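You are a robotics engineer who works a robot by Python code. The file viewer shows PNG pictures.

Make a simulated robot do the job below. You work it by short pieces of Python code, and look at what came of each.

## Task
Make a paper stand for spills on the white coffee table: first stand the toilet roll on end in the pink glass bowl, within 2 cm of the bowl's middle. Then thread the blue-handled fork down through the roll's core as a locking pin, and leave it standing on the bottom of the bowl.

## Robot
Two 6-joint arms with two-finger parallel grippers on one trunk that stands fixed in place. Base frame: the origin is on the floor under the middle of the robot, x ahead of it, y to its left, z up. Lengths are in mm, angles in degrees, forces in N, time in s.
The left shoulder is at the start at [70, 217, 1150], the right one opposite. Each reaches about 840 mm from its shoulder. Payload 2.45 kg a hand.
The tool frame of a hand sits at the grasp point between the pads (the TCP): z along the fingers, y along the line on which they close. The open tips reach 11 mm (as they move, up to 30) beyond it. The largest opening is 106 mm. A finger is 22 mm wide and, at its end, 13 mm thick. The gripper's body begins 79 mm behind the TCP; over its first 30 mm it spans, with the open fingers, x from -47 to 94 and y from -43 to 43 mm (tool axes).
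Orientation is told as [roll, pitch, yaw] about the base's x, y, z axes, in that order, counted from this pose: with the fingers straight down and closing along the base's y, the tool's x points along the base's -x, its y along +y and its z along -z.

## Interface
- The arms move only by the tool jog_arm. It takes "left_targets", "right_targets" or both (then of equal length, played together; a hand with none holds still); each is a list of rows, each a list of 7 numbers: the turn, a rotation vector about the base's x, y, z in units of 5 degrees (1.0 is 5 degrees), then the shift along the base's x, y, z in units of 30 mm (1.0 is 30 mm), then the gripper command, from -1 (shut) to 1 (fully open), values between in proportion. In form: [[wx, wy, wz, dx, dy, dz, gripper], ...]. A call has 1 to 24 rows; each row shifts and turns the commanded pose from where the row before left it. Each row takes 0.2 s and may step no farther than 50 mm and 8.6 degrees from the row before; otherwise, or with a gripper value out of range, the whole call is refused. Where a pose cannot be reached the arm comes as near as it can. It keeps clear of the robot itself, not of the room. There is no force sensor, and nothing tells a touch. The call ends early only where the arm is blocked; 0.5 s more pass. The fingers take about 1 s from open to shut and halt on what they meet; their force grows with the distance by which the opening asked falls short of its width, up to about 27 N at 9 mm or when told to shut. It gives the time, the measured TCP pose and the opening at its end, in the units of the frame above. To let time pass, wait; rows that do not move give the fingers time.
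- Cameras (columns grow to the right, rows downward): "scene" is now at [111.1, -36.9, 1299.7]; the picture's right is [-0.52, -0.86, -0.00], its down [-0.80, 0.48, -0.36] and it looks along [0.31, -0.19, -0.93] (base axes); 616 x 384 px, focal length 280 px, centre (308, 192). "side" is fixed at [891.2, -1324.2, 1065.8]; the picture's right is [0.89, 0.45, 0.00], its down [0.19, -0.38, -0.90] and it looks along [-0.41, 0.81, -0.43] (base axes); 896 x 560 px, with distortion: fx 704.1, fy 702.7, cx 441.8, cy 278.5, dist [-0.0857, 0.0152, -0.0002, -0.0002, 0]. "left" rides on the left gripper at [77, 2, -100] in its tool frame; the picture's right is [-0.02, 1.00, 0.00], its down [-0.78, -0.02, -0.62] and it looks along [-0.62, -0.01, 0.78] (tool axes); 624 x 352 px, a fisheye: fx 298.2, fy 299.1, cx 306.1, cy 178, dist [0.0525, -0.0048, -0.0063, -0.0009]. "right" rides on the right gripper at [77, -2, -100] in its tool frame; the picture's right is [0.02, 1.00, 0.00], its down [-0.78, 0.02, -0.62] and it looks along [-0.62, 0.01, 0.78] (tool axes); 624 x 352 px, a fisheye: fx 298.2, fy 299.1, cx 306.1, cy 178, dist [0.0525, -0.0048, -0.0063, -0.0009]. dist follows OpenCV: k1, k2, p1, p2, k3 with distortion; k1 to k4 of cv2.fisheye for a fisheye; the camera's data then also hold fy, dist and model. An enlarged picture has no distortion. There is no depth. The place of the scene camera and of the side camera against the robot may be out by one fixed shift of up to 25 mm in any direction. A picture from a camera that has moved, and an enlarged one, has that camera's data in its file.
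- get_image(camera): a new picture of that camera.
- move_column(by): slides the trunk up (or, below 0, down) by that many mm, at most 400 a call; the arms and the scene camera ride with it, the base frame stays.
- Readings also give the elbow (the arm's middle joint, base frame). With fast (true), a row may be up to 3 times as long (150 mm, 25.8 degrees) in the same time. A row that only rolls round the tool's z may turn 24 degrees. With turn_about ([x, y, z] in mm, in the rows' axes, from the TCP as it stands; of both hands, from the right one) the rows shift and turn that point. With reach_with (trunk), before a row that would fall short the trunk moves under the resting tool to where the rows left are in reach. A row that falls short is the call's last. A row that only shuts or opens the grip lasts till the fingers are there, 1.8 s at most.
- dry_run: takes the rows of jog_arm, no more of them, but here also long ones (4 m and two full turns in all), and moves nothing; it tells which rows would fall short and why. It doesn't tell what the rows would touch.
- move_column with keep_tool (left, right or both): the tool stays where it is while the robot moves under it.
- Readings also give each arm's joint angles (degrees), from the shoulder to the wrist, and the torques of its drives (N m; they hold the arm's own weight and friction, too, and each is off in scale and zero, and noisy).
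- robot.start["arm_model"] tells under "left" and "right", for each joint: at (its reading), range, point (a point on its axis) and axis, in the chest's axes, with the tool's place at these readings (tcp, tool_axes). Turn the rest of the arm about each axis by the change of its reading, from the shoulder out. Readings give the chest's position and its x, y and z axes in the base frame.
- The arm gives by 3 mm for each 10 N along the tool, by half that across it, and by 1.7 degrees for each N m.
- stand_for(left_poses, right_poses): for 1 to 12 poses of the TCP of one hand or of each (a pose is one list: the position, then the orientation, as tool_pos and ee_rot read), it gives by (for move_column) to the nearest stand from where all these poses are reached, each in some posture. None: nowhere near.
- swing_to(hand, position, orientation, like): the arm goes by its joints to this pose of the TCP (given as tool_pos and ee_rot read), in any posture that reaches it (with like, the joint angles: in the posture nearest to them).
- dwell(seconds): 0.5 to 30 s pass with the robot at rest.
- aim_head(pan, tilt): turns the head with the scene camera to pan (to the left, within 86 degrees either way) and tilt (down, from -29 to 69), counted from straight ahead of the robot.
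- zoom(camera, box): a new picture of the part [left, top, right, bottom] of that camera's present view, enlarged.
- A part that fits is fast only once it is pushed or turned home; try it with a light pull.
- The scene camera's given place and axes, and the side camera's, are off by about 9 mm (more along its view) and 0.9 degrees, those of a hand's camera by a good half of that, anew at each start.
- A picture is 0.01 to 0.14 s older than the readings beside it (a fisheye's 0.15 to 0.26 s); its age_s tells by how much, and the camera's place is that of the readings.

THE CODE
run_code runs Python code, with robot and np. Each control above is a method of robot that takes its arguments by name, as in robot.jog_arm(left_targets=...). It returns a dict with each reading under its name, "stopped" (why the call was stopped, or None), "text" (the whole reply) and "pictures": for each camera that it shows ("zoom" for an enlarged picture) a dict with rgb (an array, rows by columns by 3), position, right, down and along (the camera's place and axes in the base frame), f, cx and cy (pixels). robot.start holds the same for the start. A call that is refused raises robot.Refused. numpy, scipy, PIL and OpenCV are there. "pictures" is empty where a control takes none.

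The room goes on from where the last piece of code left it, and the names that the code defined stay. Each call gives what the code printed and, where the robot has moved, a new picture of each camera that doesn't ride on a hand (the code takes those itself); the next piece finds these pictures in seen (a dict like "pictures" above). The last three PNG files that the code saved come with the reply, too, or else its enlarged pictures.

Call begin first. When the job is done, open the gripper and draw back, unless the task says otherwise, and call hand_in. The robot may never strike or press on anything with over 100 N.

Request:
begin()

```text
The code runs in /workdir/runs/start0.
time: 0.0
left_tool_pos: [322.5, 217.7, 749.1]
left_ee_rot: [0.0, 0.0, 0.1]
left_opening: 106.0
left_joint angles: [-15.9, 0.0, 0.0, 131.2, 0.0, -115.2, 0.0]
left_joint torques: [4.22, 0.19, 0.19, 7.36, -0.03, 0.0, 0.05]
left_elbow: [14.5, 216.8, 855.1]
right_tool_pos: [249.2, -272.9, 749.2]
right_ee_rot: [-0.1, 0.1, -0.1]
right_opening: 105.9
right_joint angles: [-38.8, 61.3, 0.0, 141.5, 43.4, -84.5, 43.6]
right_joint torques: [2.34, 6.1, -0.24, 5.63, 0.05, -0.02, -0.02]
right_elbow: [3.9, -477.5, 1022.3]
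trunk travel left (down, up): [-622.0, 318.0]
chest position: [1.9, -0.6, 1148.6]
chest axes: [[1.0, 0.0002, -0.0011], [-0.0002, 1.0, 0.0007], [0.0011, -0.0007, 1.0]]
head pan, tilt: [-31.1, 68.8]
at 0 s; pictures: scene, side
```

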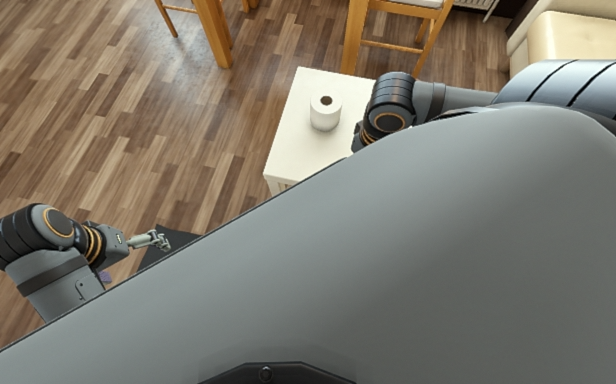

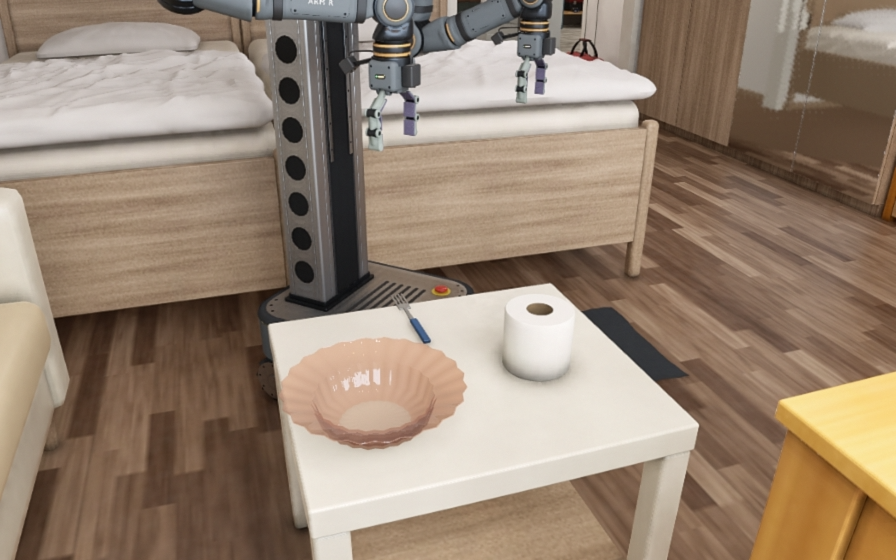

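```python
import json
print(robot.start.keys())
print(robot.start['text'])
print(robot.start['arm_model'])
from PIL import Image
def sv(p,n): Image.fromarray(p['rgb']).save(n)
r=robot.zoom(camera='side',box=[260,260,620,485])
print({k:v for k,v in r['pictures']['zoom'].items() if k!='rgb'}, r['pictures']['zoom']['rgb'].shape)
sv(r['pictures']['zoom'],'a.png')
r=robot.get_image(camera='right')
sv(r['pictures']['right'],'b.png')
print({k:v for k,v in r['pictures']['right'].items() if k!='rgb'})
r=robot.get_image(camera='left')
sv(r['pictures']['left'],'c.png')
```

```text
dict_keys(['stopped', 'text', 'time', 'left_tool_pos', 'left_ee_rot', 'left_opening', 'left_joint angles', 'left_joint torques', 'left_elbow', 'right_tool_pos', 'right_ee_rot', 'right_opening', 'right_joint angles', 'right_joint torques', 'right_elbow', 'trunk travel left (down, up)', 'chest position', 'chest axes', 'head pan, tilt', 'pictures', 'arm_model'])
time: 0.0
left_tool_pos: [322.5, 217.7, 749.1]
left_ee_rot: [0.0, 0.0, 0.1]
left_opening: 106.0
left_joint angles: [-15.9, 0.0, 0.0, 131.2, 0.0, -115.2, 0.0]
left_joint torques: [4.22, 0.19, 0.19, 7.36, -0.03, 0.0, 0.05]
left_elbow: [14.5, 216.8, 855.1]
right_tool_pos: [249.2, -272.9, 749.2]
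right_ee_rot: [-0.1, 0.1, -0.1]
right_opening: 105.9
right_joint angles: [-38.8, 61.3, 0.0, 141.5, 43.4, -84.5, 43.6]
right_joint torques: [2.34, 6.1, -0.24, 5.63, 0.05, -0.02, -0.02]
right_elbow: [3.9, -477.5, 1022.3]
trunk travel left (down, up): [-622.0, 318.0]
chest position: [1.9, -0.6, 1148.6]
chest axes: [[1.0, 0.0002, -0.0011], [-0.0002, 1.0, 0.0007], [0.0011, -0.0007, 1.0]]
head pan, tilt: [-31.1, 68.8]
{'left': {'at': [-15.94, 0.02, 0.0, 131.21, 0.02, -115.17, 0.01], 'range': [[-66.0, 170.0], [-23.0, 147.0], [0.0, 0.0], [2.0, 144.0], [-164.0, 164.0], [-115.0, 55.0], [-172.0, 172.0]], 'point': [[68.7, 148.5, 0.4], [68.7, 217.5, 0.4], [44.3, 217.5, -85.5], [15.8, 217.4, -294.0], [121.7, 217.4, -276.6], [319.8, 217.4, -182.7], [320.0, 217.4, -237.7]], 'axis': [[0.0, -1.0, 0.0007], [0.9619, -0.0002, -0.2735], [0.0, 0.0, 0.0], [-0.0001, -1.0, 0.0005], [-0.9038, -0.0001, -0.428], [-0.0002, -1.0, 0.0008], [-0.003, 0.0008, 1.0]], 'slides': [False, False, False, False, False, False, False], 'tcp': [320.5, 217.3, -399.7], 'tool_axes': [[-1.0, 0.0, -0.003], [0.0, 1.0, -0.0008], [0.003, -0.0008, -1.0]]}, 'right': {'at': [-38.77, 61.31, 0.0, 141.53, 43.43, -84.47, 43.62], 'range': [[-66.0, 170.0], [-23.0, 147.0], [0.0, 0.0], [2.0, 144.0], [-164.0, 164.0], [-115.0, 55.0], [-172.0, 172.0]], 'point': [[68.7, -146.8, 0.6], [68.7, -215.8, 0.7], [41.9, -294.2, -32.7], [2.5, -477.0, -129.1], [89.4, -422.3, -160.4], [247.3, -271.8, -181.5], [247.4, -271.8, -236.5]], 'axis': [[0.0, -1.0, 0.0007], [-0.7804, 0.0005, 0.6253], [0.0, 0.0, 0.0], [0.5485, -0.4796, 0.6849], [0.7205, 0.6867, -0.0962], [0.69, -0.7238, 0.0009], [0.0008, -0.0005, -1.0]], 'slides': [False, False, False, False, False, False, False], 'tcp': [247.5, -271.9, -398.5], 'tool_axes': [[-1.0, -0.0002, -0.0008], [-0.0002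, 1.0, -0.0005], [0.0008, -0.0005, -1.0]]}}
{'position': array([  891.2, -1324.2,  1065.8]), 'right': array([0.8926, 0.4508, 0.    ]), 'down': array([ 0.192 , -0.3802, -0.9047]), 'along': array([-0.4079,  0.8076, -0.4259]), 'f': 1729.5, 'cx': 452.3, 'cy': 46.9, 'age_s': 0.019} (563, 896, 3)
{'position': array([ 171.8, -275.5,  849.8]), 'right': array([-2.340e-02,  9.998e-01, -8.000e-04]), 'down': array([0.7836, 0.0188, 0.621 ]), 'along': array([ 0.6208,  0.0138, -0.7839]), 'f': 298.2, 'cx': 306.1, 'cy': 178.0, 'fy': 299.1, 'dist': array([ 0.0525, -0.0048, -0.0063, -0.0009]), 'model': 'fisheye', 'age_s': 0.188}
at 0 s; pictures: a.png, b.png, c.png
```

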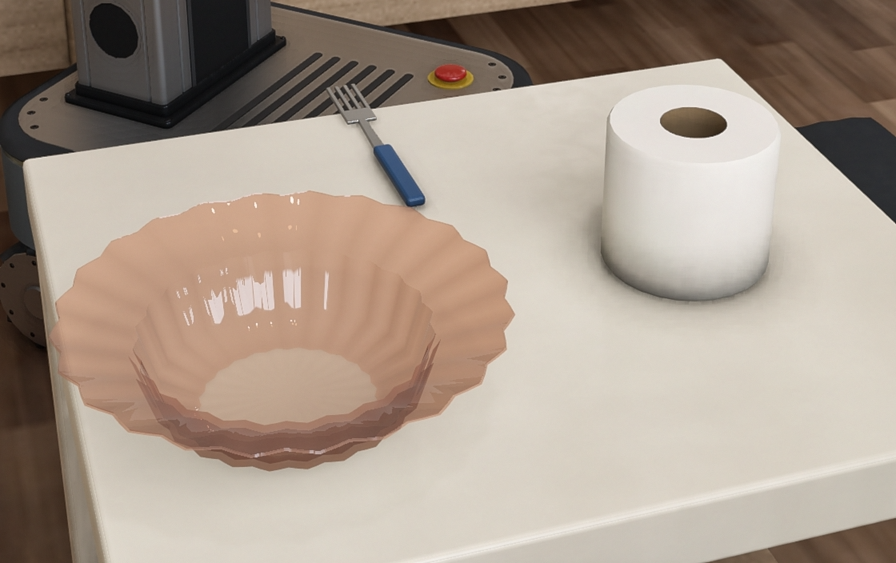

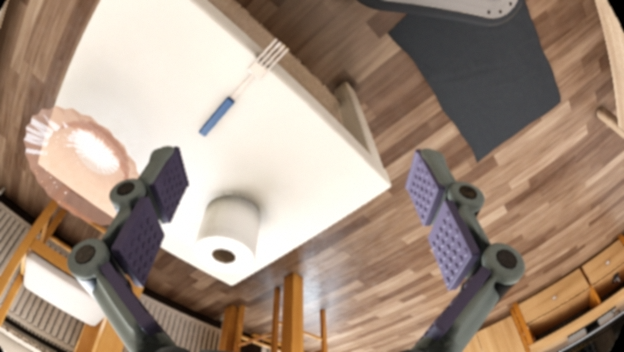

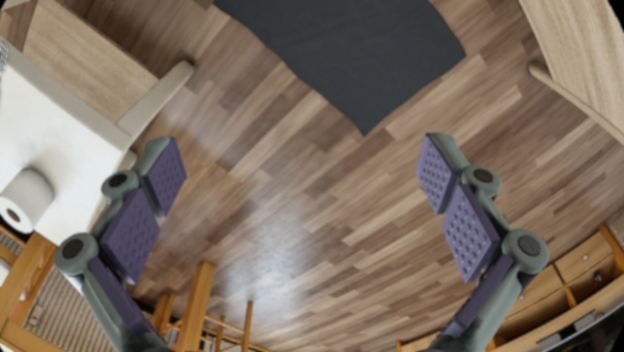

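```python
import cv2
from scipy.spatial.transform import Rotation as Rot
def ray(p,u,v):
    f=p['f']; fy=p.get('fy',f)
    if 'dist' in p and p.get('dist') is not None:
        K=np.array([[f,0,p['cx']],[0,fy,p['cy']],[0,0,1.]])
        pt=np.array([[[u,v]]],float)
        if p.get('model')=='fisheye':
            xd,yd=(u-p['cx'])/f,(v-p['cy'])/fy
            td=np.hypot(xd,yd); k=p['dist']; t=td
            for _ in range(30):
                t=t-(t*(1+k[0]*t**2+k[1]*t**4+k[2]*t**6+k[3]*t**8)-td)/(1+3*k[0]*t**2+5*k[1]*t**4+7*k[2]*t**6+9*k[3]*t**8)
            s=np.sin(t)/max(td,1e-9)
            d=xd*s*np.array(p['right'])+yd*s*np.array(p['down'])+np.cos(t)*np.array(p['along'])
            return np.array(p['position'],float),d/np.linalg.norm(d)
        x,y=cv2.undistortPoints(pt,K,np.array(p['dist'],float))[0,0]
    else:
        x,y=(u-p['cx'])/f,(v-p['cy'])/fy
    d=x*np.array(p['right'])+y*np.array(p['down'])+np.array(p['along'])
    return np.array(p['position'],float),d/np.linalg.norm(d)
def proj(p,X):
    X=np.atleast_2d(np.array(X,float))-np.array(p['position'])
    c=np.stack([X@np.array(p['right']),X@np.array(p['down']),X@np.array(p['along'])],1)
    f=p['f']; fy=p.get('fy',f)
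    if p.get('model')=='fisheye':
        r=np.hypot(c[:,0],c[:,1]); t=np.arctan2(r,c[:,2]); k=p['dist']
        td=t*(1+k[0]*t**2+k[1]*t**4+k[2]*t**6+k[3]*t**8)
        x=c[:,0]/np.maximum(r,1e-9)*td; y=c[:,1]/np.maximum(r,1e-9)*td
    else:
        x=c[:,0]/c[:,2]; y=c[:,1]/c[:,2]
        if p.get('dist') is not None:
            k=p['dist']; r2=x*x+y*y; g=1+k[0]*r2+k[1]*r2**2+k[4]*r2**3
            x,y=x*g+2*k[2]*x*y+k[3]*(r2+2*x*x), y*g+k[2]*(r2+2*y*y)+2*k[3]*x*y
    return np.stack([x*f+p['cx'],y*fy+p['cy']],1)
def atz(p,u,v,z):
    o,d=ray(p,u,v); return o+d*(z-o[2])/d[2]
def tri(*obs):
    A=np.zeros((3,3));b=np.zeros(3);R=[]
    for p,u,v in obs:
        o,d=ray(p,u,v); M=np.eye(3)-np.outer(d,d); A+=M; b+=M@o; R.append((o,M))
    X=np.linalg.solve(A,b)
    return X.round(1),[round(float(np.linalg.norm(M@(X-o))),1) for o,M in R]
S0=robot.start['pictures']['side']; C0=robot.start['pictures']['scene']
R0=robot.get_image(camera='right')['pictures']['right']
print('roll top',tri((S0,539.5,309),(C0,326,100.5),(R0,224,256)))
print('corner far-left',tri((S0,698,425),(C0,298,67),(R0,231,286)))
print('corner near-left',tri((S0,551,284),(C0,263,174),(R0,391,185)))
print('fork handle end',tri((S0,427,341),(R0,202,133)))
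print('fork tip',tri((S0,398,294),(R0,282,44)))
print('fork neck',tri((S0,414,319),(R0,230,100)))
```

```text
roll top (array([ 591.8, -401.4,  556.5]), [5.7, 8.3, 12.6])
corner far-left (array([ 854.2, -447.2,  455. ]), [4.0, 7.5, 10.4])
corner near-left (array([ 514.7, -110.3,  455.6]), [9.1, 7.3, 15.2])
fork handle end (array([ 400.5, -425.6,  465.3]), [8.3, 8.3])
fork tip (array([ 268.7, -298.5,  468. ]), [10.2, 10.2])
fork neck (array([ 345.9, -373.4,  468.8]), [9.2, 9.2])
at 0 s; pictures: none, as the robot has not moved
```

```python
RB=np.diag([-1.,1,-1])
def Rm(e): return Rot.from_euler('xyz',e,degrees=True).as_matrix()@RB
def eul(R): return Rot.from_matrix(R@RB.T).as_euler('xyz',degrees=True)
ST=dict(robot.start); G={'left':1.0,'right':1.0}
def upd(r):
    for k,v in r.items():
        if k not in('pictures',): ST[k]=v
    return r
def pose(h='right'): return np.array(ST[h+'_tool_pos'],float),Rm(ST[h+'_ee_rot'])
def rows_to(p0,R0,p1,R1,g,step=30,ang=6):
    dp=np.array(p1,float)-p0; w=Rot.from_matrix(R1@R0.T).as_rotvec(degrees=True)
    n=max(1,int(np.ceil(max(np.linalg.norm(dp)/step,np.linalg.norm(w)/ang))))
    return [list(w/n/5)+list(dp/n/30)+[g] for _ in range(n)]
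def show(h='right'):
    print('t',ST['time'],'pos',ST[h+'_tool_pos'],'rot',ST[h+'_ee_rot'],'open',ST[h+'_opening'],'J',ST[h+'_joint angles'],'tq',ST[h+'_joint torques'],'elbow',ST[h+'_elbow'],'stop',ST['stopped'])
def go(p=None,R=None,g=None,h='right',step=30,ang=6,quiet=False):
    p0,R0_=pose(h)
    if p is None:p=p0
    if R is None:R=R0_
    R=np.array(R,float)
    if R.shape==(3,):R=Rm(R)
    if g is not None:G[h]=g
    rows=rows_to(p0,R0_,p,R,G[h],step,ang)
    for i in range(0,len(rows),24):
        r=upd(robot.jog_arm(**{h+'_targets':[[float(x) for x in q] for q in rows[i:i+24]]}))
        if r['stopped']: print(r['text']); break
    if not quiet: show(h)
    return r
def dry(p,R,h='right'):
    p0,R0_=pose(h); R=np.array(R,float)
    if R.shape==(3,):R=Rm(R)
    rows=rows_to(p0,R0_,p,R,G[h],60,15)
    print(robot.dry_run(**{h+'_targets':[[float(x) for x in q] for q in rows]})['text'])
VIEWS=[]
def snap(name=None,h='right',scale=2):
    r=robot.get_image(camera=h); p=r['pictures'][h]; p['tp'],p['tR']=pose(h); VIEWS.append(p)
    if name: Image.fromarray(p['rgb']).resize((624*scale,352*scale),Image.BICUBIC).save(name)
    print('view',len(VIEWS)-1)
    return p
print('bowl',atz(S0,374,415,460),atz(S0,374,388,530))
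print('corner', atz(S0,269,324,455),atz(S0,309,512,455))
snap('a.png')
dry([450,-450,780],[0,0,0])
dry([550,-600,780],[0,0,0])
print(robot.stand_for(right_poses=[[592,-401,540,0,0,0],[520,-690,540,0,0,0],[380,-400,465,0,0,-45]])['text'])
```

```text
bowl [ 431.85183755 -630.40713824  460.        ] [ 452.87580873 -658.6709192   530.        ]
corner [ 115.56573512 -478.06233095  455.        ] [ 461.55786269 -827.81790237  455.        ]
view 0
every row is in reach
right hand would fall short: row 1, 2, 8 (row 1: the arm can't take that pose from this posture; short by 15.0 mm and 0.0 degrees; the last pose is in reach with the trunk moved by -50.0 mm; with reach_with the robot looks for a place from which the rows are in reach)
by: None
at 0 s; pictures: scene, side, a.png
```

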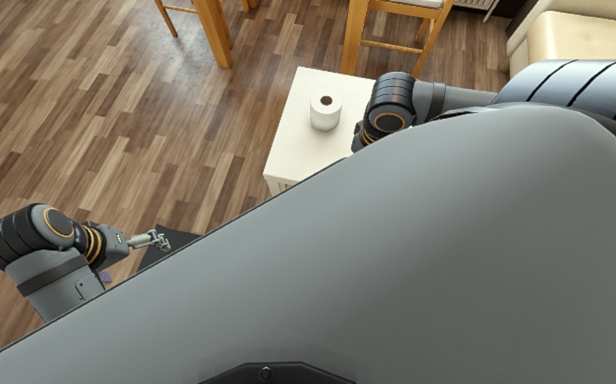

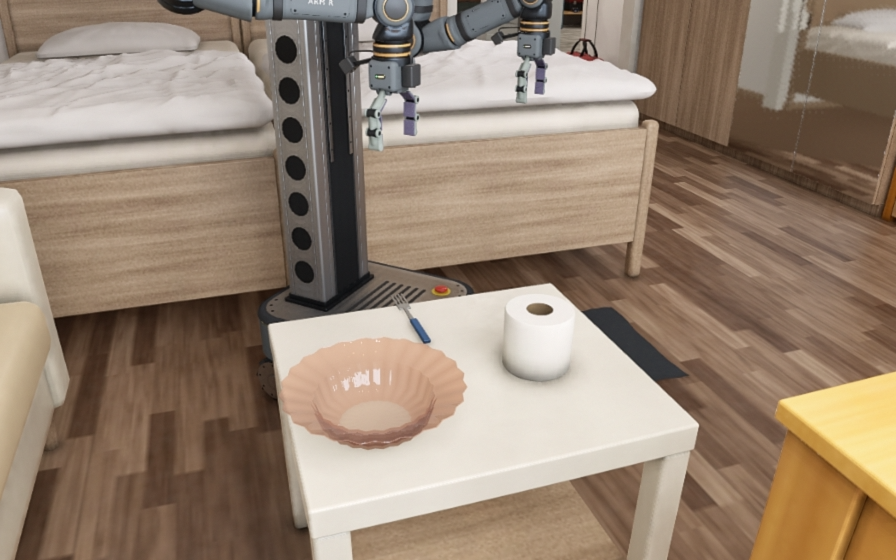

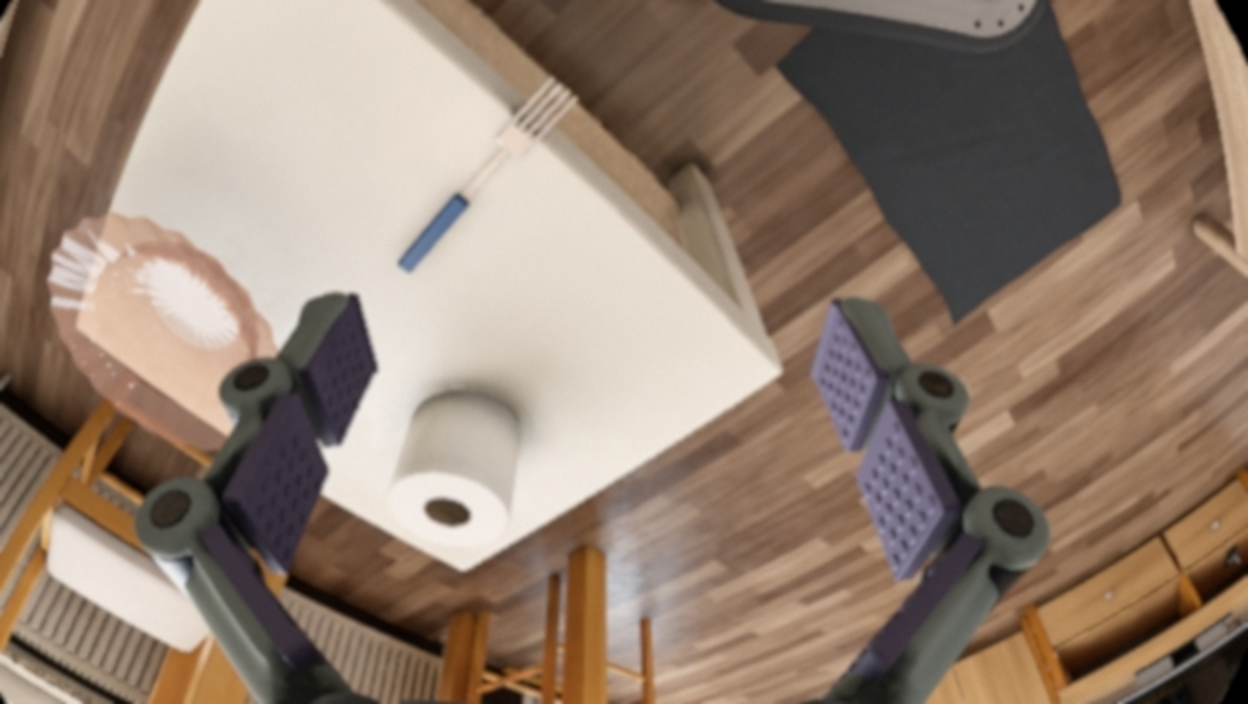

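```python
from scipy.optimize import least_squares
AM=robot.start['arm_model']
def fk(q,h='right',cz=1148.6,full=False):
    m=AM[h]; R=np.eye(3); t=np.zeros(3); pts=[]
    for i in range(7):
        pts.append(R@np.array(m['point'][i])+t)
        ax=np.array(m['axis'][i]); 
        if np.linalg.norm(ax)<.5: continue
        Ri=Rot.from_rotvec(ax/np.linalg.norm(ax)*np.radians(q[i]-m['at'][i])).as_matrix(); p=np.array(m['point'][i])
        t=R@(p-Ri@p)+t; R=R@Ri
    c=np.array([1.9,-0.6,cz])
    P=R@np.array(m['tcp'])+t+c; T=R@np.array(m['tool_axes']).T
    return (P,T,np.array(pts)+c) if full else (P,T)
def ik(P,R,cz,h='right',q0=None,n=1):
    m=AM[h]; idx=[0,1,3,4,5,6]; lo=np.array(m['range'])[idx,0]; hi=np.array(m['range'])[idx,1]
    R=np.array(R,float)
    if R.shape==(3,):R=Rm(R)
    def f(x):
        q=np.zeros(7); q[idx]=x; p,T=fk(q,h,cz)
        return np.r_[p-P,Rot.from_matrix(T@R.T).as_rotvec(degrees=True)*4]
    out=[]; rng=np.random.default_rng(0)
    for k in range(n):
        x0=np.array(q0 if q0 is not None else ST[h+'_joint angles'])[idx] if k==0 else rng.uniform(lo,hi)
        s=least_squares(f,np.clip(x0,lo+.1,hi-.1),bounds=(lo,hi),max_nfev=60)
        q=np.zeros(7); q[idx]=s.x; e=np.linalg.norm(s.fun)
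        if k==0 and n==1: return q.round(1),round(e,1)
        if e<2 and not any(np.abs(q-o).max()<3 for o in out): out.append(q.round(1))
    return out
for cz in [1050,1000,950,900,850,800]:
    print(cz)
    for P,e in [([592,-401,540],[0,0,0]),([592,-401,660],[0,0,0]),([445,-650,660],[0,0,-30]),([445,-650,545],[0,0,-30]),([380,-405,465],[0,0,-45])]:
        q,er=ik(P,e,cz); print('  ',P,q,er,fk(q,'right',cz,True)[2][3].round())
```

```text
1050
   [592, -401, 540] [ 54.5  17.2   0.   10.9  10.7 -66.7 -18.4] 2.6 [ 319. -305.  910.]
   [592, -401, 660] [ 41.8  21.1   0.   53.8  15.7 -97.4 -12.4] 0.0 [ 278. -324.  864.]
   [445, -650, 660] [ 31.5  51.5   0.   43.   41.9 -88.3  -5. ] 0.0 [ 193. -449.  909.]
   [445, -650, 545] [ 44.1  42.6   0.   10.9  31.6 -65.  -16. ] 14.3 [ 244. -418.  914.]
   [380, -405, 465] [ -5.   28.9   0.   78.8  29.9 -75.3  39.4] 0.0 [  78. -360.  789.]
1000
   [592, -401, 540] [ 43.6  19.    0.   38.9  13.7 -84.3 -14.7] 0.0 [ 286. -313.  818.]
   [592, -401, 660] [  43.3   22.4    0.    59.9   16.7 -105.   -11.4] 0.0 [ 281. -330.  821.]
   [445, -650, 660] [-66.  123.9   0.   51.8 155.5 -54.5  -9. ] 1.8 [ 234. -463. 1042.]
   [445, -650, 545] [ 42.4  45.3   0.   20.6  32.8 -75.6 -13.4] 0.0 [ 234. -428.  866.]
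   [380, -405, 465] [ -8.3  34.7   0.   89.4  34.8 -81.3  44.7] 0.0 [  65. -386.  754.]
950
   [592, -401, 540] [ 41.7  20.5   0.   50.5  15.2 -94.1 -12.9] 0.0 [ 278. -321.  763.]
   [592, -401, 660] [  46.4   23.3    0.    63.7   17.1 -111.7  -10.8] 0.0 [ 289. -334.  784.]
   [445, -650, 660] [  32.4   58.7    0.    54.9   47.3 -100.8   -0. ] 0.0 [ 179. -471.  836.]
   [445, -650, 545] [ 32.6  50.2   0.   39.8  40.4 -86.1  -6.3] 0.0 [ 198. -445.  806.]
   [380, -405, 465] [-10.5  42.1   0.   98.2  41.4 -85.7  50.5] 0.0 [  60. -416.  728.]
900
   [592, -401, 540] [  42.5   21.9    0.    57.8   16.4 -102.1  -11.7] 0.0 [ 279. -328.  717.]
   [592, -401, 660] [  51.1   23.8    0.    63.7   17.  -115.   -11.3] 12.3 [ 301. -337.  753.]
   [445, -650, 660] [  37.2   60.5    0.    56.9   46.5 -107.1    0.2] 0.0 [ 183. -476.  802.]
   [445, -650, 545] [-66.  123.2   0.   54.1 154.5 -51.3  -8.2] 7.9 [ 232. -465.  940.]
   [380, -405, 465] [-12.1  51.6   0.  105.4  50.1 -87.7  57. ] 0.0 [  61. -450.  714.]
850
   [592, -401, 540] [  45.    23.     0.    62.5   17.  -109.1  -11. ] 0.0 [ 285. -333.  678.]
   [592, -401, 660] [  61.4   22.7    0.    53.5   12.9 -115.   -14.4] 35.6 [ 326. -331.  746.]
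   [445, -650, 660] [  44.9   60.4    0.    56.9   42.2 -113.6   -1.2] 0.0 [ 195. -475.  768.]
   [445, -650, 545] [-58.4 122.1   0.   53.9 148.6 -58.5  -5.9] 0.0 [ 221. -468.  909.]
   [380, -405, 465] [-14.   64.6   0.  111.2  61.6 -85.8  64.1] 0.0 [  69. -485.  720.]
800
   [592, -401, 540] [  48.9   23.6    0.    64.7   17.  -115.   -10.8] 2.0 [ 296. -336.  644.]
   [592, -401, 660] [  82.9   19.9    0.    26.     2.7 -115.   -18.9] 44.7 [ 352. -318.  796.]
   [445, -650, 660] [  44.9   64.6    0.    62.    47.5 -115.     1.4] 17.6 [ 182. -485.  731.]
   [445, -650, 545] [  35.4   60.1    0.    56.5   47.  -105.1    0.3] 0.0 [ 181. -475.  697.]
   [380, -405, 465] [-21.   90.    0.  115.1  80.8 -71.5  71.6] 2.1 [  98. -514.  790.]
at 0 s; pictures: none, as the robot has not moved
```

```python
go([380,-400,770],[0,0,0]); snap('a.png')
r=upd(robot.move_column(by=-100)); show(); print(ST['chest position'])
snap('b.png')
```

```text
t 2.8 pos [379.2, -399.9, 770.3] rot [-0.1, 0.0, 0.1] open 105.9 J [-14.6, 66.8, 0.0, 113.2, 63.1, -85.3, 21.4] tq [7.46, 10.36, -0.23, 3.84, 0.0, -0.08, -0.05] elbow [66.3, -491.8, 1029.3] stop None
view 1
t 4.6 pos [378.4, -399.6, 671.2] rot [0.0, 0.0, 0.1] open 105.9 J [-14.6, 67.1, 0.0, 113.2, 63.3, -85.2, 21.4] tq [7.61, 10.36, -0.23, 3.3, -0.03, -0.11, -0.08] elbow [67.7, -491.7, 930.4] stop None
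[0.6, -0.8, 1049.0]
view 2
at 5 s; pictures: scene, side, a.png, b.png
```

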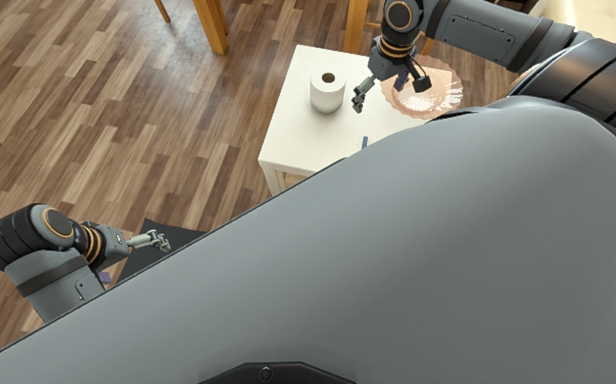

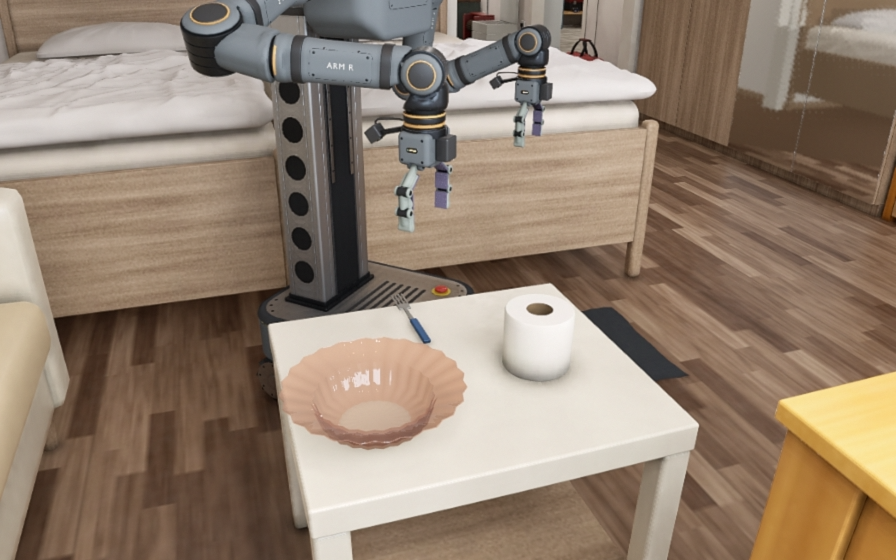

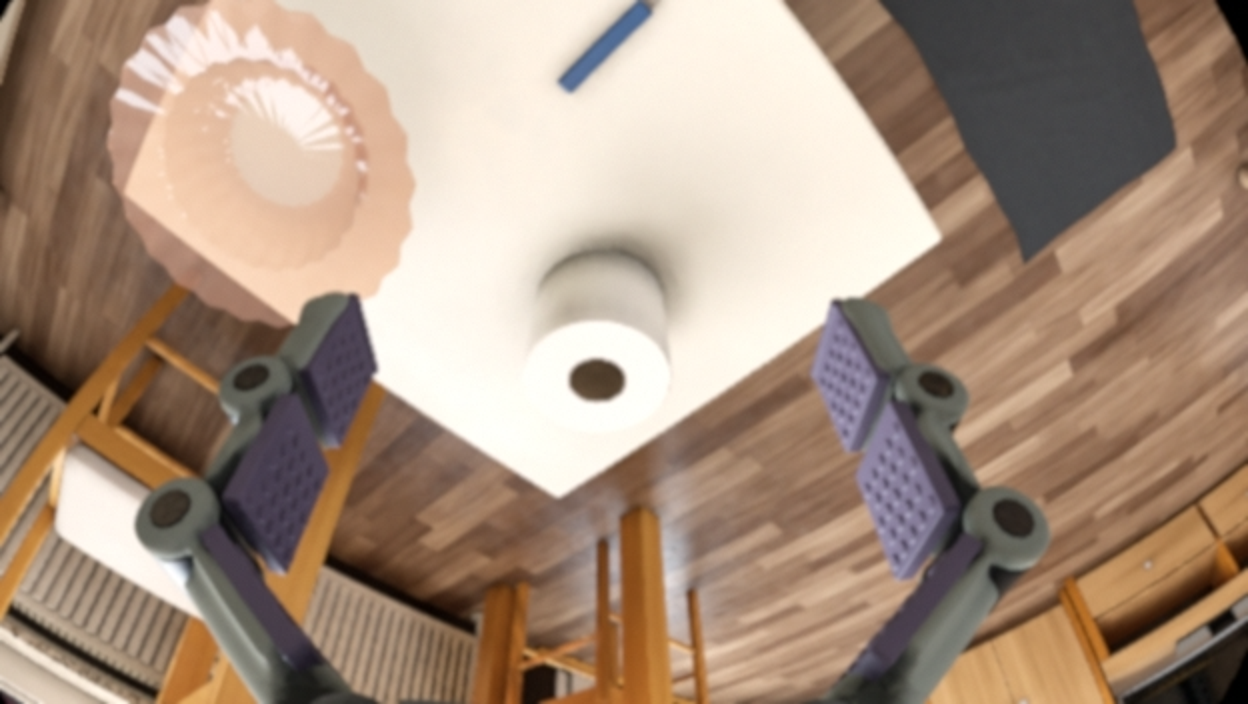

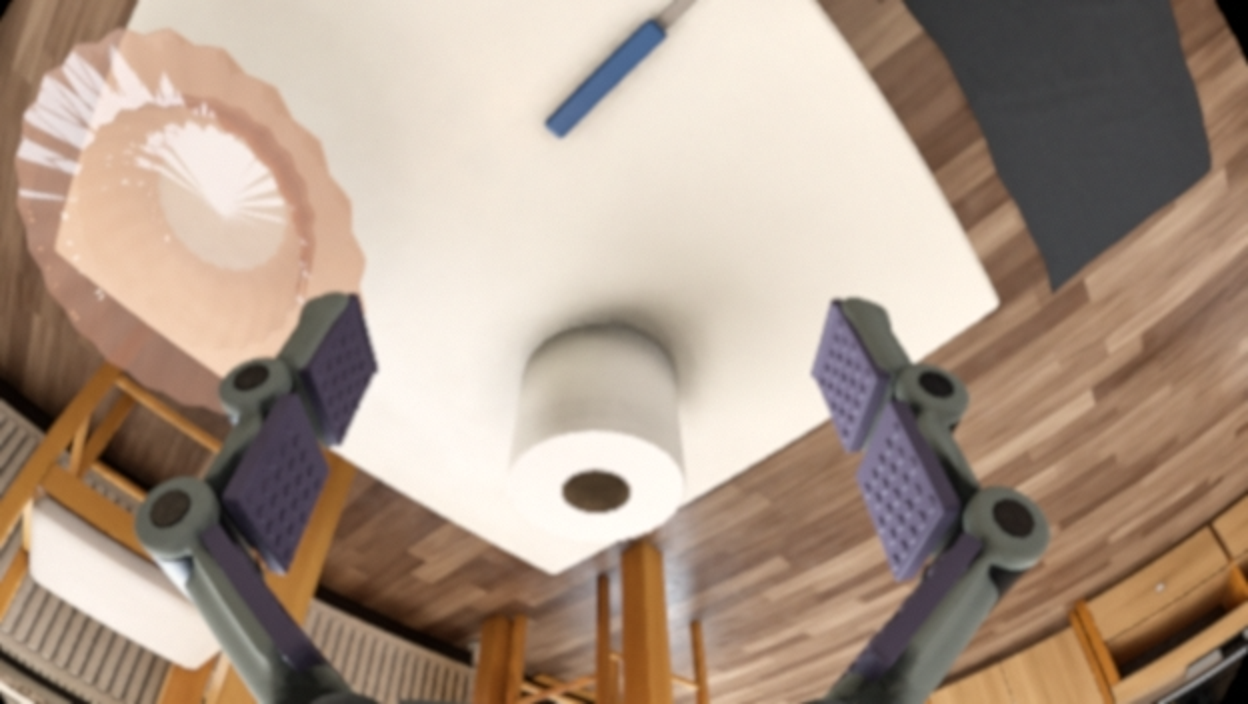

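```python
r=upd(robot.move_column(by=-70,keep_tool='right')); show(); print(ST['chest position'])
go([400,-520,680],[0,0,-60]); snap('a.png')
go([480,-470,680],[0,0,-110]); snap('b.png')
go([450,-520,680],[0,0,50]); snap('c.png')
```

```text
t 5.7 pos [378.7, -399.6, 671.6] rot [-0.1, 0.0, 0.1] open 105.9 J [-18.8, 82.8, 0.0, 115.9, 75.1, -76.3, 26.6] tq [7.1, 11.14, -0.19, 1.67, 0.1, 0.04, -0.07] elbow [86.9, -512.1, 972.7] stop None
[1.7, -1.4, 1019.0]
t 6.7 pos [384.3, -416.4, 671.5] rot [0.2, 0.2, -8.0] open 105.9 J [-21.2, 88.4, 0.0, 113.1, 80.1, -71.2, 32.5] tq [7.39, 11.67, -0.23, 0.98, 0.1, 0.04, -0.09] elbow [95.2, -513.2, 1000.5] stop None
view 3
t 10.4 pos [479.6, -468.9, 680.8] rot [-0.5, 0.1, -110.0] open 105.9 J [18.4, 46.3, 0.0, 85.9, 45.7, -105.7, 106.9] tq [12.11, 10.46, -0.24, 5.5, 0.01, -0.05, -0.02] elbow [163.3, -433.1, 832.6] stop None
view 4
t 16.8 pos [449.7, -522.0, 680.0] rot [0.3, -0.3, 50.1] open 105.9 J [11.0, 58.1, 0.0, 84.3, 57.6, -97.9, -55.0] tq [9.96, 13.59, -0.28, 4.63, 0.1, 0.04, -0.03] elbow [129.6, -470.0, 866.9] stop None
view 5
at 17 s; pictures: scene, side, a.png, b.png, c.png
```

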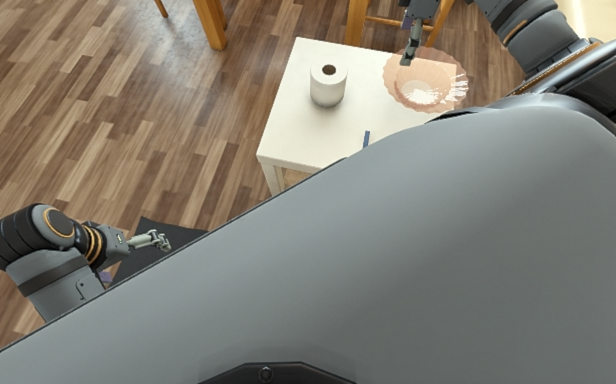

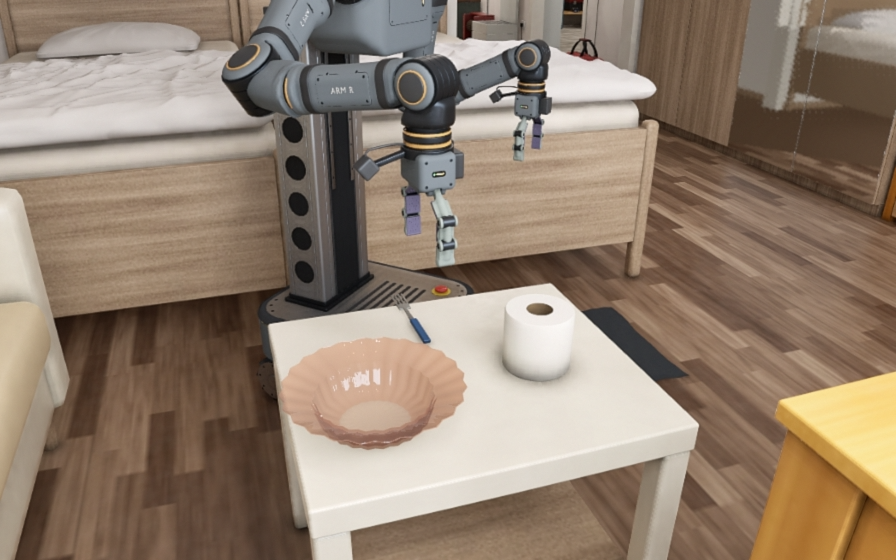

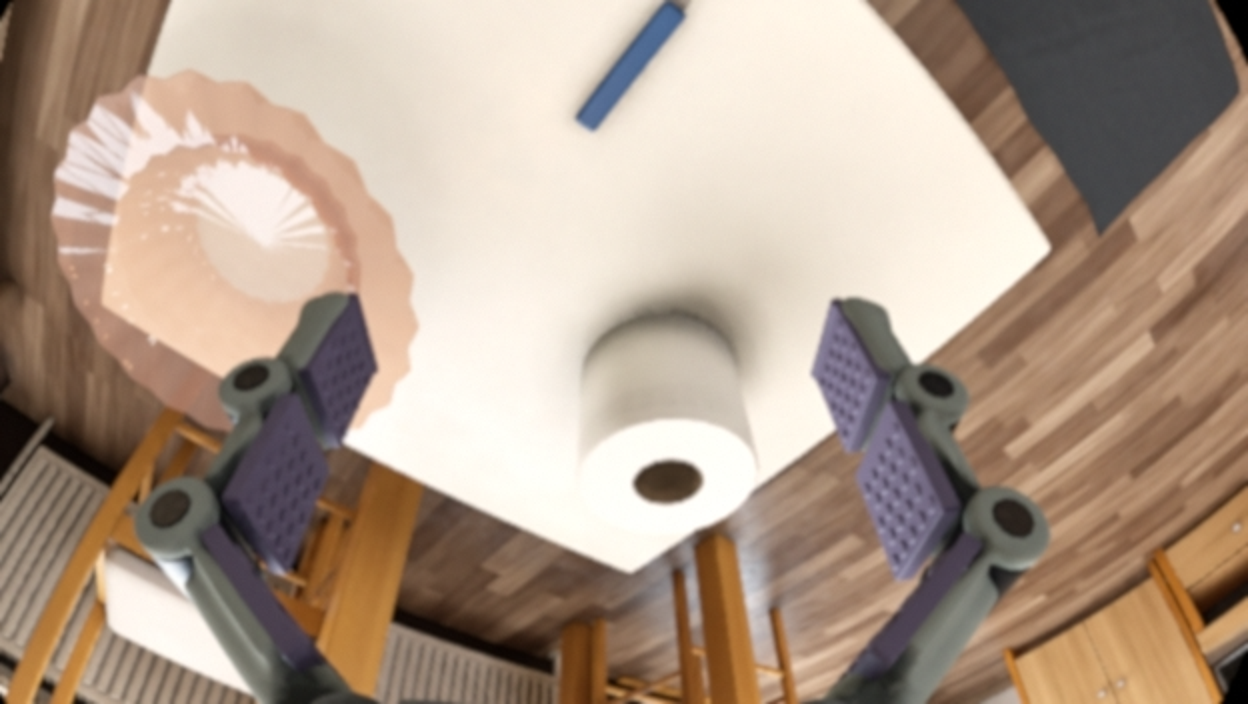

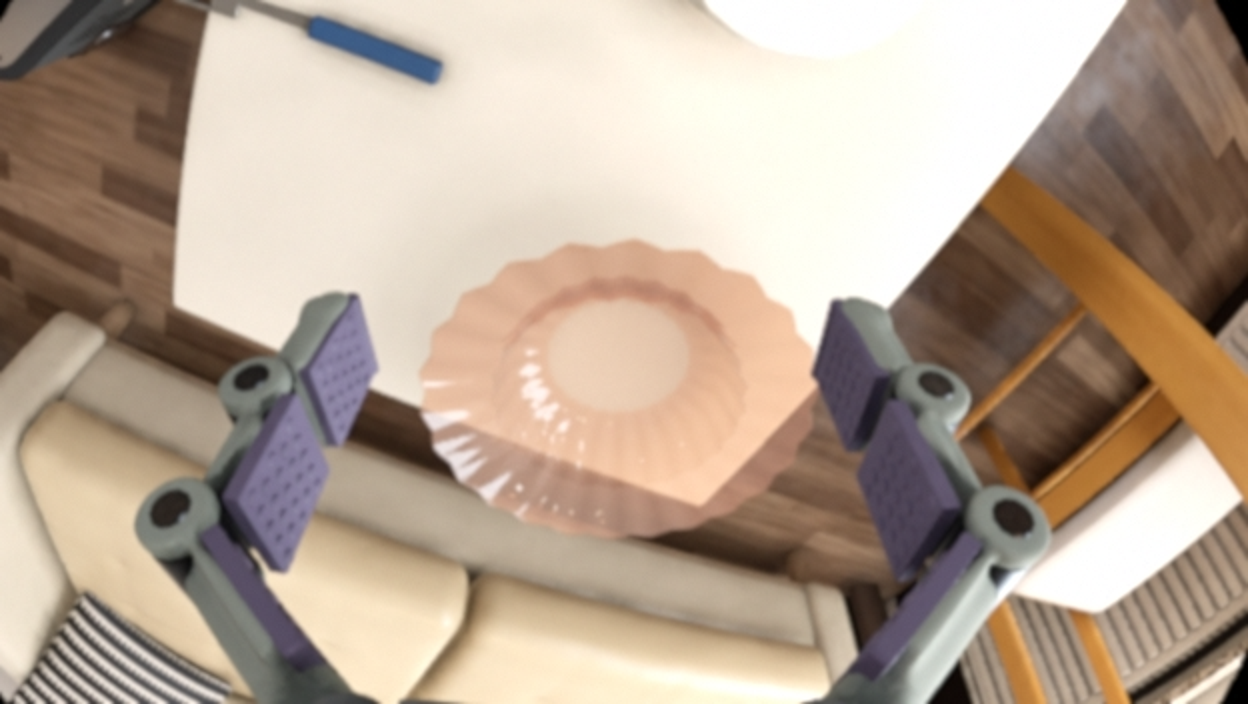

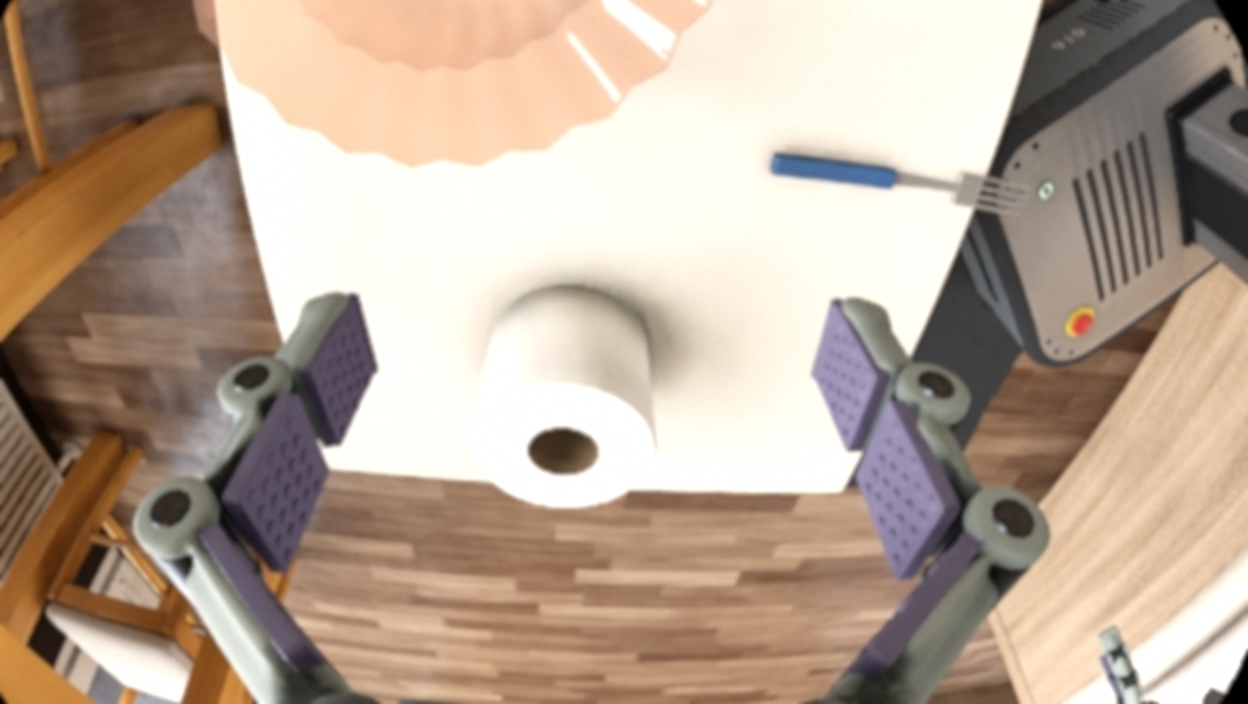

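```python
OBS={0:dict(hole=(447,511),end=(404,268),neck=(462,199),A=(782,371),B=(464,571),C=(77,326),tip=(566,88),mat=(957,323)),
1:dict(hole=(597,380),end=(564,87),neck=(647,6),A=(942,238),B=(559,497),C=(124,191),mat=(1027,262)),
2:dict(hole=(596,491),end=(552,130),neck=(659,28),A=(1000,303),B=(553,574),C=(55,249),mat=(1055,293)),
3:dict(hole=(668,481),end=(584,123),neck=(678,8),A=(1051,247),B=(630,573),C=(102,301),mat=(1101,235)),
4:dict(end=(440,72),neck=(310,27),C=(702,505)),
5:dict(hole=(563,451),end=(773,164),neck=(895,179),A=(843,492),tip=(1030,200))}
CAL=np.zeros(6)
def cor(p,c=None):
    c=CAL if c is None else c
    q=dict(p); T=p['tR']; D=T@Rot.from_rotvec(c[3:],degrees=True).as_matrix()@T.T
    q['position']=np.array(p['position'])+T@c[:3]
    for k in('right','down','along'): q[k]=D@np.array(p[k])
    return q
def h2(U): return (np.array(U,float)+.5)/2-.5
def bundle():
    names=sorted({n for o in OBS.values() for n in o})
    X0=np.array([tri(*[(VIEWS[i],*h2(o[n])) for i,o in OBS.items() if n in o])[0] for n in names])
    def f(x):
        c=x[:6]; X=x[6:].reshape(-1,3); r=[]
        for i,o in OBS.items():
            q=cor(VIEWS[i],c)
            for n,U in o.items(): r+=list((proj(q,X[names.index(n)])[0]-h2(U))/0.7)
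        return np.r_[r,c[:3]/3,c[3:]/0.4]
    s=least_squares(f,np.r_[np.zeros(6),X0.ravel()],loss='soft_l1')
    cov=np.linalg.inv(s.jac.T@s.jac); sd=np.sqrt(np.diag(cov))
    print('cal',s.x[:6].round(2),sd[:6].round(2),'rms px',np.sqrt(np.mean(s.fun[:-6]**2))*.7)
    for k,n in enumerate(names): print(n,X0[k],s.x[6+3*k:9+3*k].round(1),sd[6+3*k:9+3*k].round(1))
    return s.x[:6],dict(zip(names,s.x[6:].reshape(-1,3)))
CAL,PT=bundle()
for v in VIEWS: print(v['tR'].T@(v['position']-v['tp']))
```

```text
cal [-0.31  3.95 -0.08 -0.3  -0.3   0.58] [1.27 1.35 3.   0.18 0.22 0.23] rms px 0.8660079739530394
A [ 499.3 -119.6  453.2] [ 505.6 -115.1  454. ] [2.5 2.6 4.6]
B [ 838.1 -451.6  452.7] [ 836.6 -451.2  457.3] [9.2 2.2 7.1]
C [ 445.5 -809.7  472.1] [ 445.  -810.7  469. ] [1.8 4.2 4.9]
end [ 397.4 -431.3  459.2] [ 399.1 -427.9  459.3] [0.6 0.5 3.6]
hole [ 576.  -406.4  552.7] [ 574.8 -404.1  556. ] [1.2 0.9 3.4]
mat [750.7 398.8  -1. ] [764.8 404.    3. ] [10.  13.7 15. ]
neck [ 341.1 -377.6  460.1] [ 343.7 -373.4  462. ] [0.9 0.8 3.7]
tip [ 261.5 -305.4  453.3] [ 262.7 -299.5  458.3] [2.  1.3 4.3]
[  77.57080641   -2.9104243  -100.45983985]
[ 76.00215317  -1.34118599 -99.59781089]
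[  75.90459678   -2.56752546 -100.5       ]
[  76.60864665   -0.97532534 -100.43721421]
[  75.27365884   -2.14027526 -100.75393544]
[  77.23085694   -1.26845308 -100.11376411]
at 17 s; pictures: none, as the robot has not moved
```

```python
def toolcam(c=None):
    p=VIEWS[0]; T=p['tR']
    q=dict(p); q['position']=np.array([76.5,-2,-100.2]); q['tR']=np.eye(3)
    for k in('right','down','along'): q[k]=np.mean([v['tR'].T@np.array(v[k]) for v in VIEWS],0)
    return cor(q,c)
for c in [np.zeros(6),CAL]:
    q=toolcam(c)
    for a,b in [((355,295),(835,301)),((377,368),(812,372)),((338,444),(851,451)),((328,470),(857,476)),((283,571),(901,579))]:
        out=[]
        for U,y in((a,-53),(b,53)):
            o,d=ray(q,*h2(U)); out.append((o+d*(y-o[1])/d[1]).round(1))
        print(out)
    print()
def circfit(obs,x0):
    def f(x):
        r=[]
        for p,pts in obs:
            for u,v in pts:
                X=atz(p,u,v,x[2]); r.append(np.hypot(X[0]-x[0],X[1]-x[1])-x[3])
        return np.array(r)
    s=least_squares(f,x0,loss='soft_l1'); return s.x.round(1),np.std(s.fun).round(1)
V=[cor(v) for v in VIEWS]
rim=[(V[4],h2([(633,239),(572,243),(697,251),(510,265),(754,277),(464,294),(793,315),(433,333),(420,378),(423,422),(445,462),(482,498),(602,540),(672,533),(740,507)])),
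(V[5],h2([(414,167),(478,166),(546,149),(610,118),(666,71),(707,12),(330,146),(283,118),(239,77)])),
(V[2],h2([(168,28),(225,48),(277,89),(322,146),(352,208),(366,264),(120,28),(75,45),(42,80),(17,150)])),
(V[1],h2([(413,233),(416,181),(407,129),(386,83),(353,43),(393,274),(108,146),(114,95),(233,313),(284,327)]))]
print('rim',circfit(rim,[445,-650,530,130]))
bot=[(V[4],h2([(547,352),(690,356),(618,413),(618,297),(567,394),(670,394),(570,314),(668,316)])),
(V[1],h2([(229,145),(294,207),(343,165),(250,189)])),(V[2],h2([(160,192),(237,269),(287,228),(186,245)]))]
print('bottom',circfit(bot,[445,-650,460,50]))
top=[(V[2],h2([(596,431),(684,485),(509,487),(600,541)])),(V[1],h2([(597,321),(670,380),(525,378),(598,432)])),(V[5],h2([(563,381),(655,447),(563,507)]))]
print('roll top',circfit(top,[575,-404,556,53]))
hole=[(V[2],h2([(562,491),(630,491),(596,470),(596,512)])),(V[1],h2([(569,380),(626,380),(597,358),(597,402)])),(V[5],h2([(528,451),(599,451),(563,428),(563,474)]))]
print('hole',circfit(hole,[575,-404,556,20]))
```

```text
[array([ 14.1, -53. ,  -2.8]), array([ 2.8, 53. , 15.6])]
[array([ -5.9, -53. ,  -1.8]), array([-20.7,  53. ,  17.3])]
[array([ -4.1, -53. , -26.8]), array([-16.8,  53. , -14.8])]
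[array([ -4.5, -53. , -33.2]), array([-18.1,  53. , -20.9])]
[array([ -3.2, -53. , -56.1]), array([-15.2,  53. , -48.8])]

[array([  9.2, -53. ,   4.3]), array([ 6.5, 53. ,  6.9])]
[array([-12. , -53. ,   4.9]), array([-15.8,  53. ,   8.8])]
[array([ -9.8, -53. , -22.1]), array([-12.2,  53. , -21. ])]
[array([-10.1, -53. , -28.9]), array([-13.5,  53. , -26.7])]
[array([ -8.4, -53. , -53.4]), array([-10.7,  53. , -52.7])]

rim (array([ 428.5, -638.8,  527. ,  121.8]), np.float64(2.2))
bottom (array([ 427.8, -638. ,  468. ,   48.7]), np.float64(1.7))
roll top (array([ 577.1, -403.9,  555.5,   51.1]), np.float64(1.0))
hole (array([ 575.1, -403.9,  557. ,   19.6]), np.float64(0.8))
at 17 s; pictures: none, as the robot has not moved
```

```python
KEYS=('time','left_','right_','trunk travel','chest','head pan')
def extra(r): 
    t=[l for l in r['text'].split('\n') if not l.startswith(KEYS)]
    if t: print('NOTE:',t)
def go(p=None,R=None,g=None,h='right',step=30,ang=6,quiet=False):
    p0,R0_=pose(h)
    if p is None:p=p0
    if R is None:R=R0_
    R=np.array(R,float)
    if R.shape==(3,):R=Rm(R)
    if g is not None:G[h]=g
    rows=rows_to(p0,R0_,p,R,G[h],step,ang)
    for i in range(0,len(rows),24):
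        r=upd(robot.jog_arm(**{h+'_targets':[[float(x) for x in q] for q in rows[i:i+24]]})); extra(r)
        if r['stopped']: break
    if not quiet: show(h)
    e=np.linalg.norm(pose(h)[0]-np.array(p))
    if e>6 or r['stopped']: raise RuntimeError('short by %.1f'%e)
    return r
go([460,-560,640],[0,0,-20])
go([420,-580,620],[0,0,-80]); snap('a.png')
go([480,-600,620],[0,0,-140]); snap('b.png')
go([380,-625,620],[0,0,-15]); snap('c.png')
```

```text
NOTE: ["right joints allow a turn about the tool's z of: [160.0, -170.0]"]
t 19.6 pos [457.7, -559.0, 640.0] rot [0.1, 0.1, -20.2] open 105.9 J [17.1, 52.1, 0.0, 70.3, 49.4, -94.6, 4.6] tq [10.82, 12.97, -0.25, 5.31, 0.09, 0.06, 0.0] elbow [151.1, -452.5, 853.4] stop None
NOTE: ["right joints allow a turn about the tool's z of: [100.0, -230.0]"]
t 22.0 pos [421.1, -581.2, 620.0] rot [-0.1, 0.2, -80.1] open 105.9 J [6.4, 59.2, 0.0, 72.3, 58.8, -87.2, 65.0] tq [8.82, 15.23, -0.19, 3.89, 0.15, 0.06, -0.01] elbow [115.1, -470.0, 871.8] stop None
view 6
NOTE: ["right joints allow a turn about the tool's z of: [60.0, -280.0]"]
t 24.6 pos [479.8, -599.1, 621.0] rot [-0.1, -0.4, -139.9] open 105.9 J [31.1, 46.2, 0.0, 50.2, 37.8, -91.0, 112.3] tq [12.81, 12.4, -0.17, 6.18, 0.07, 0.07, -0.01] elbow [200.4, -433.0, 857.1] stop None
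view 7
NOTE: ["right joints allow a turn about the tool's z of: [170.0, -160.0]"]
t 29.3 pos [379.8, -624.1, 620.9] rot [0.1, 0.3, -14.9] open 105.9 J [-4.6, 69.3, 0.0, 70.1, 72.0, -78.9, -4.1] tq [7.41, 16.32, -0.23, 2.17, 0.06, -0.06, -0.05] elbow [90.8, -494.4, 909.6] stop None
view 8
at 29 s; pictures: scene, side, a.png, b.png, c.png
```

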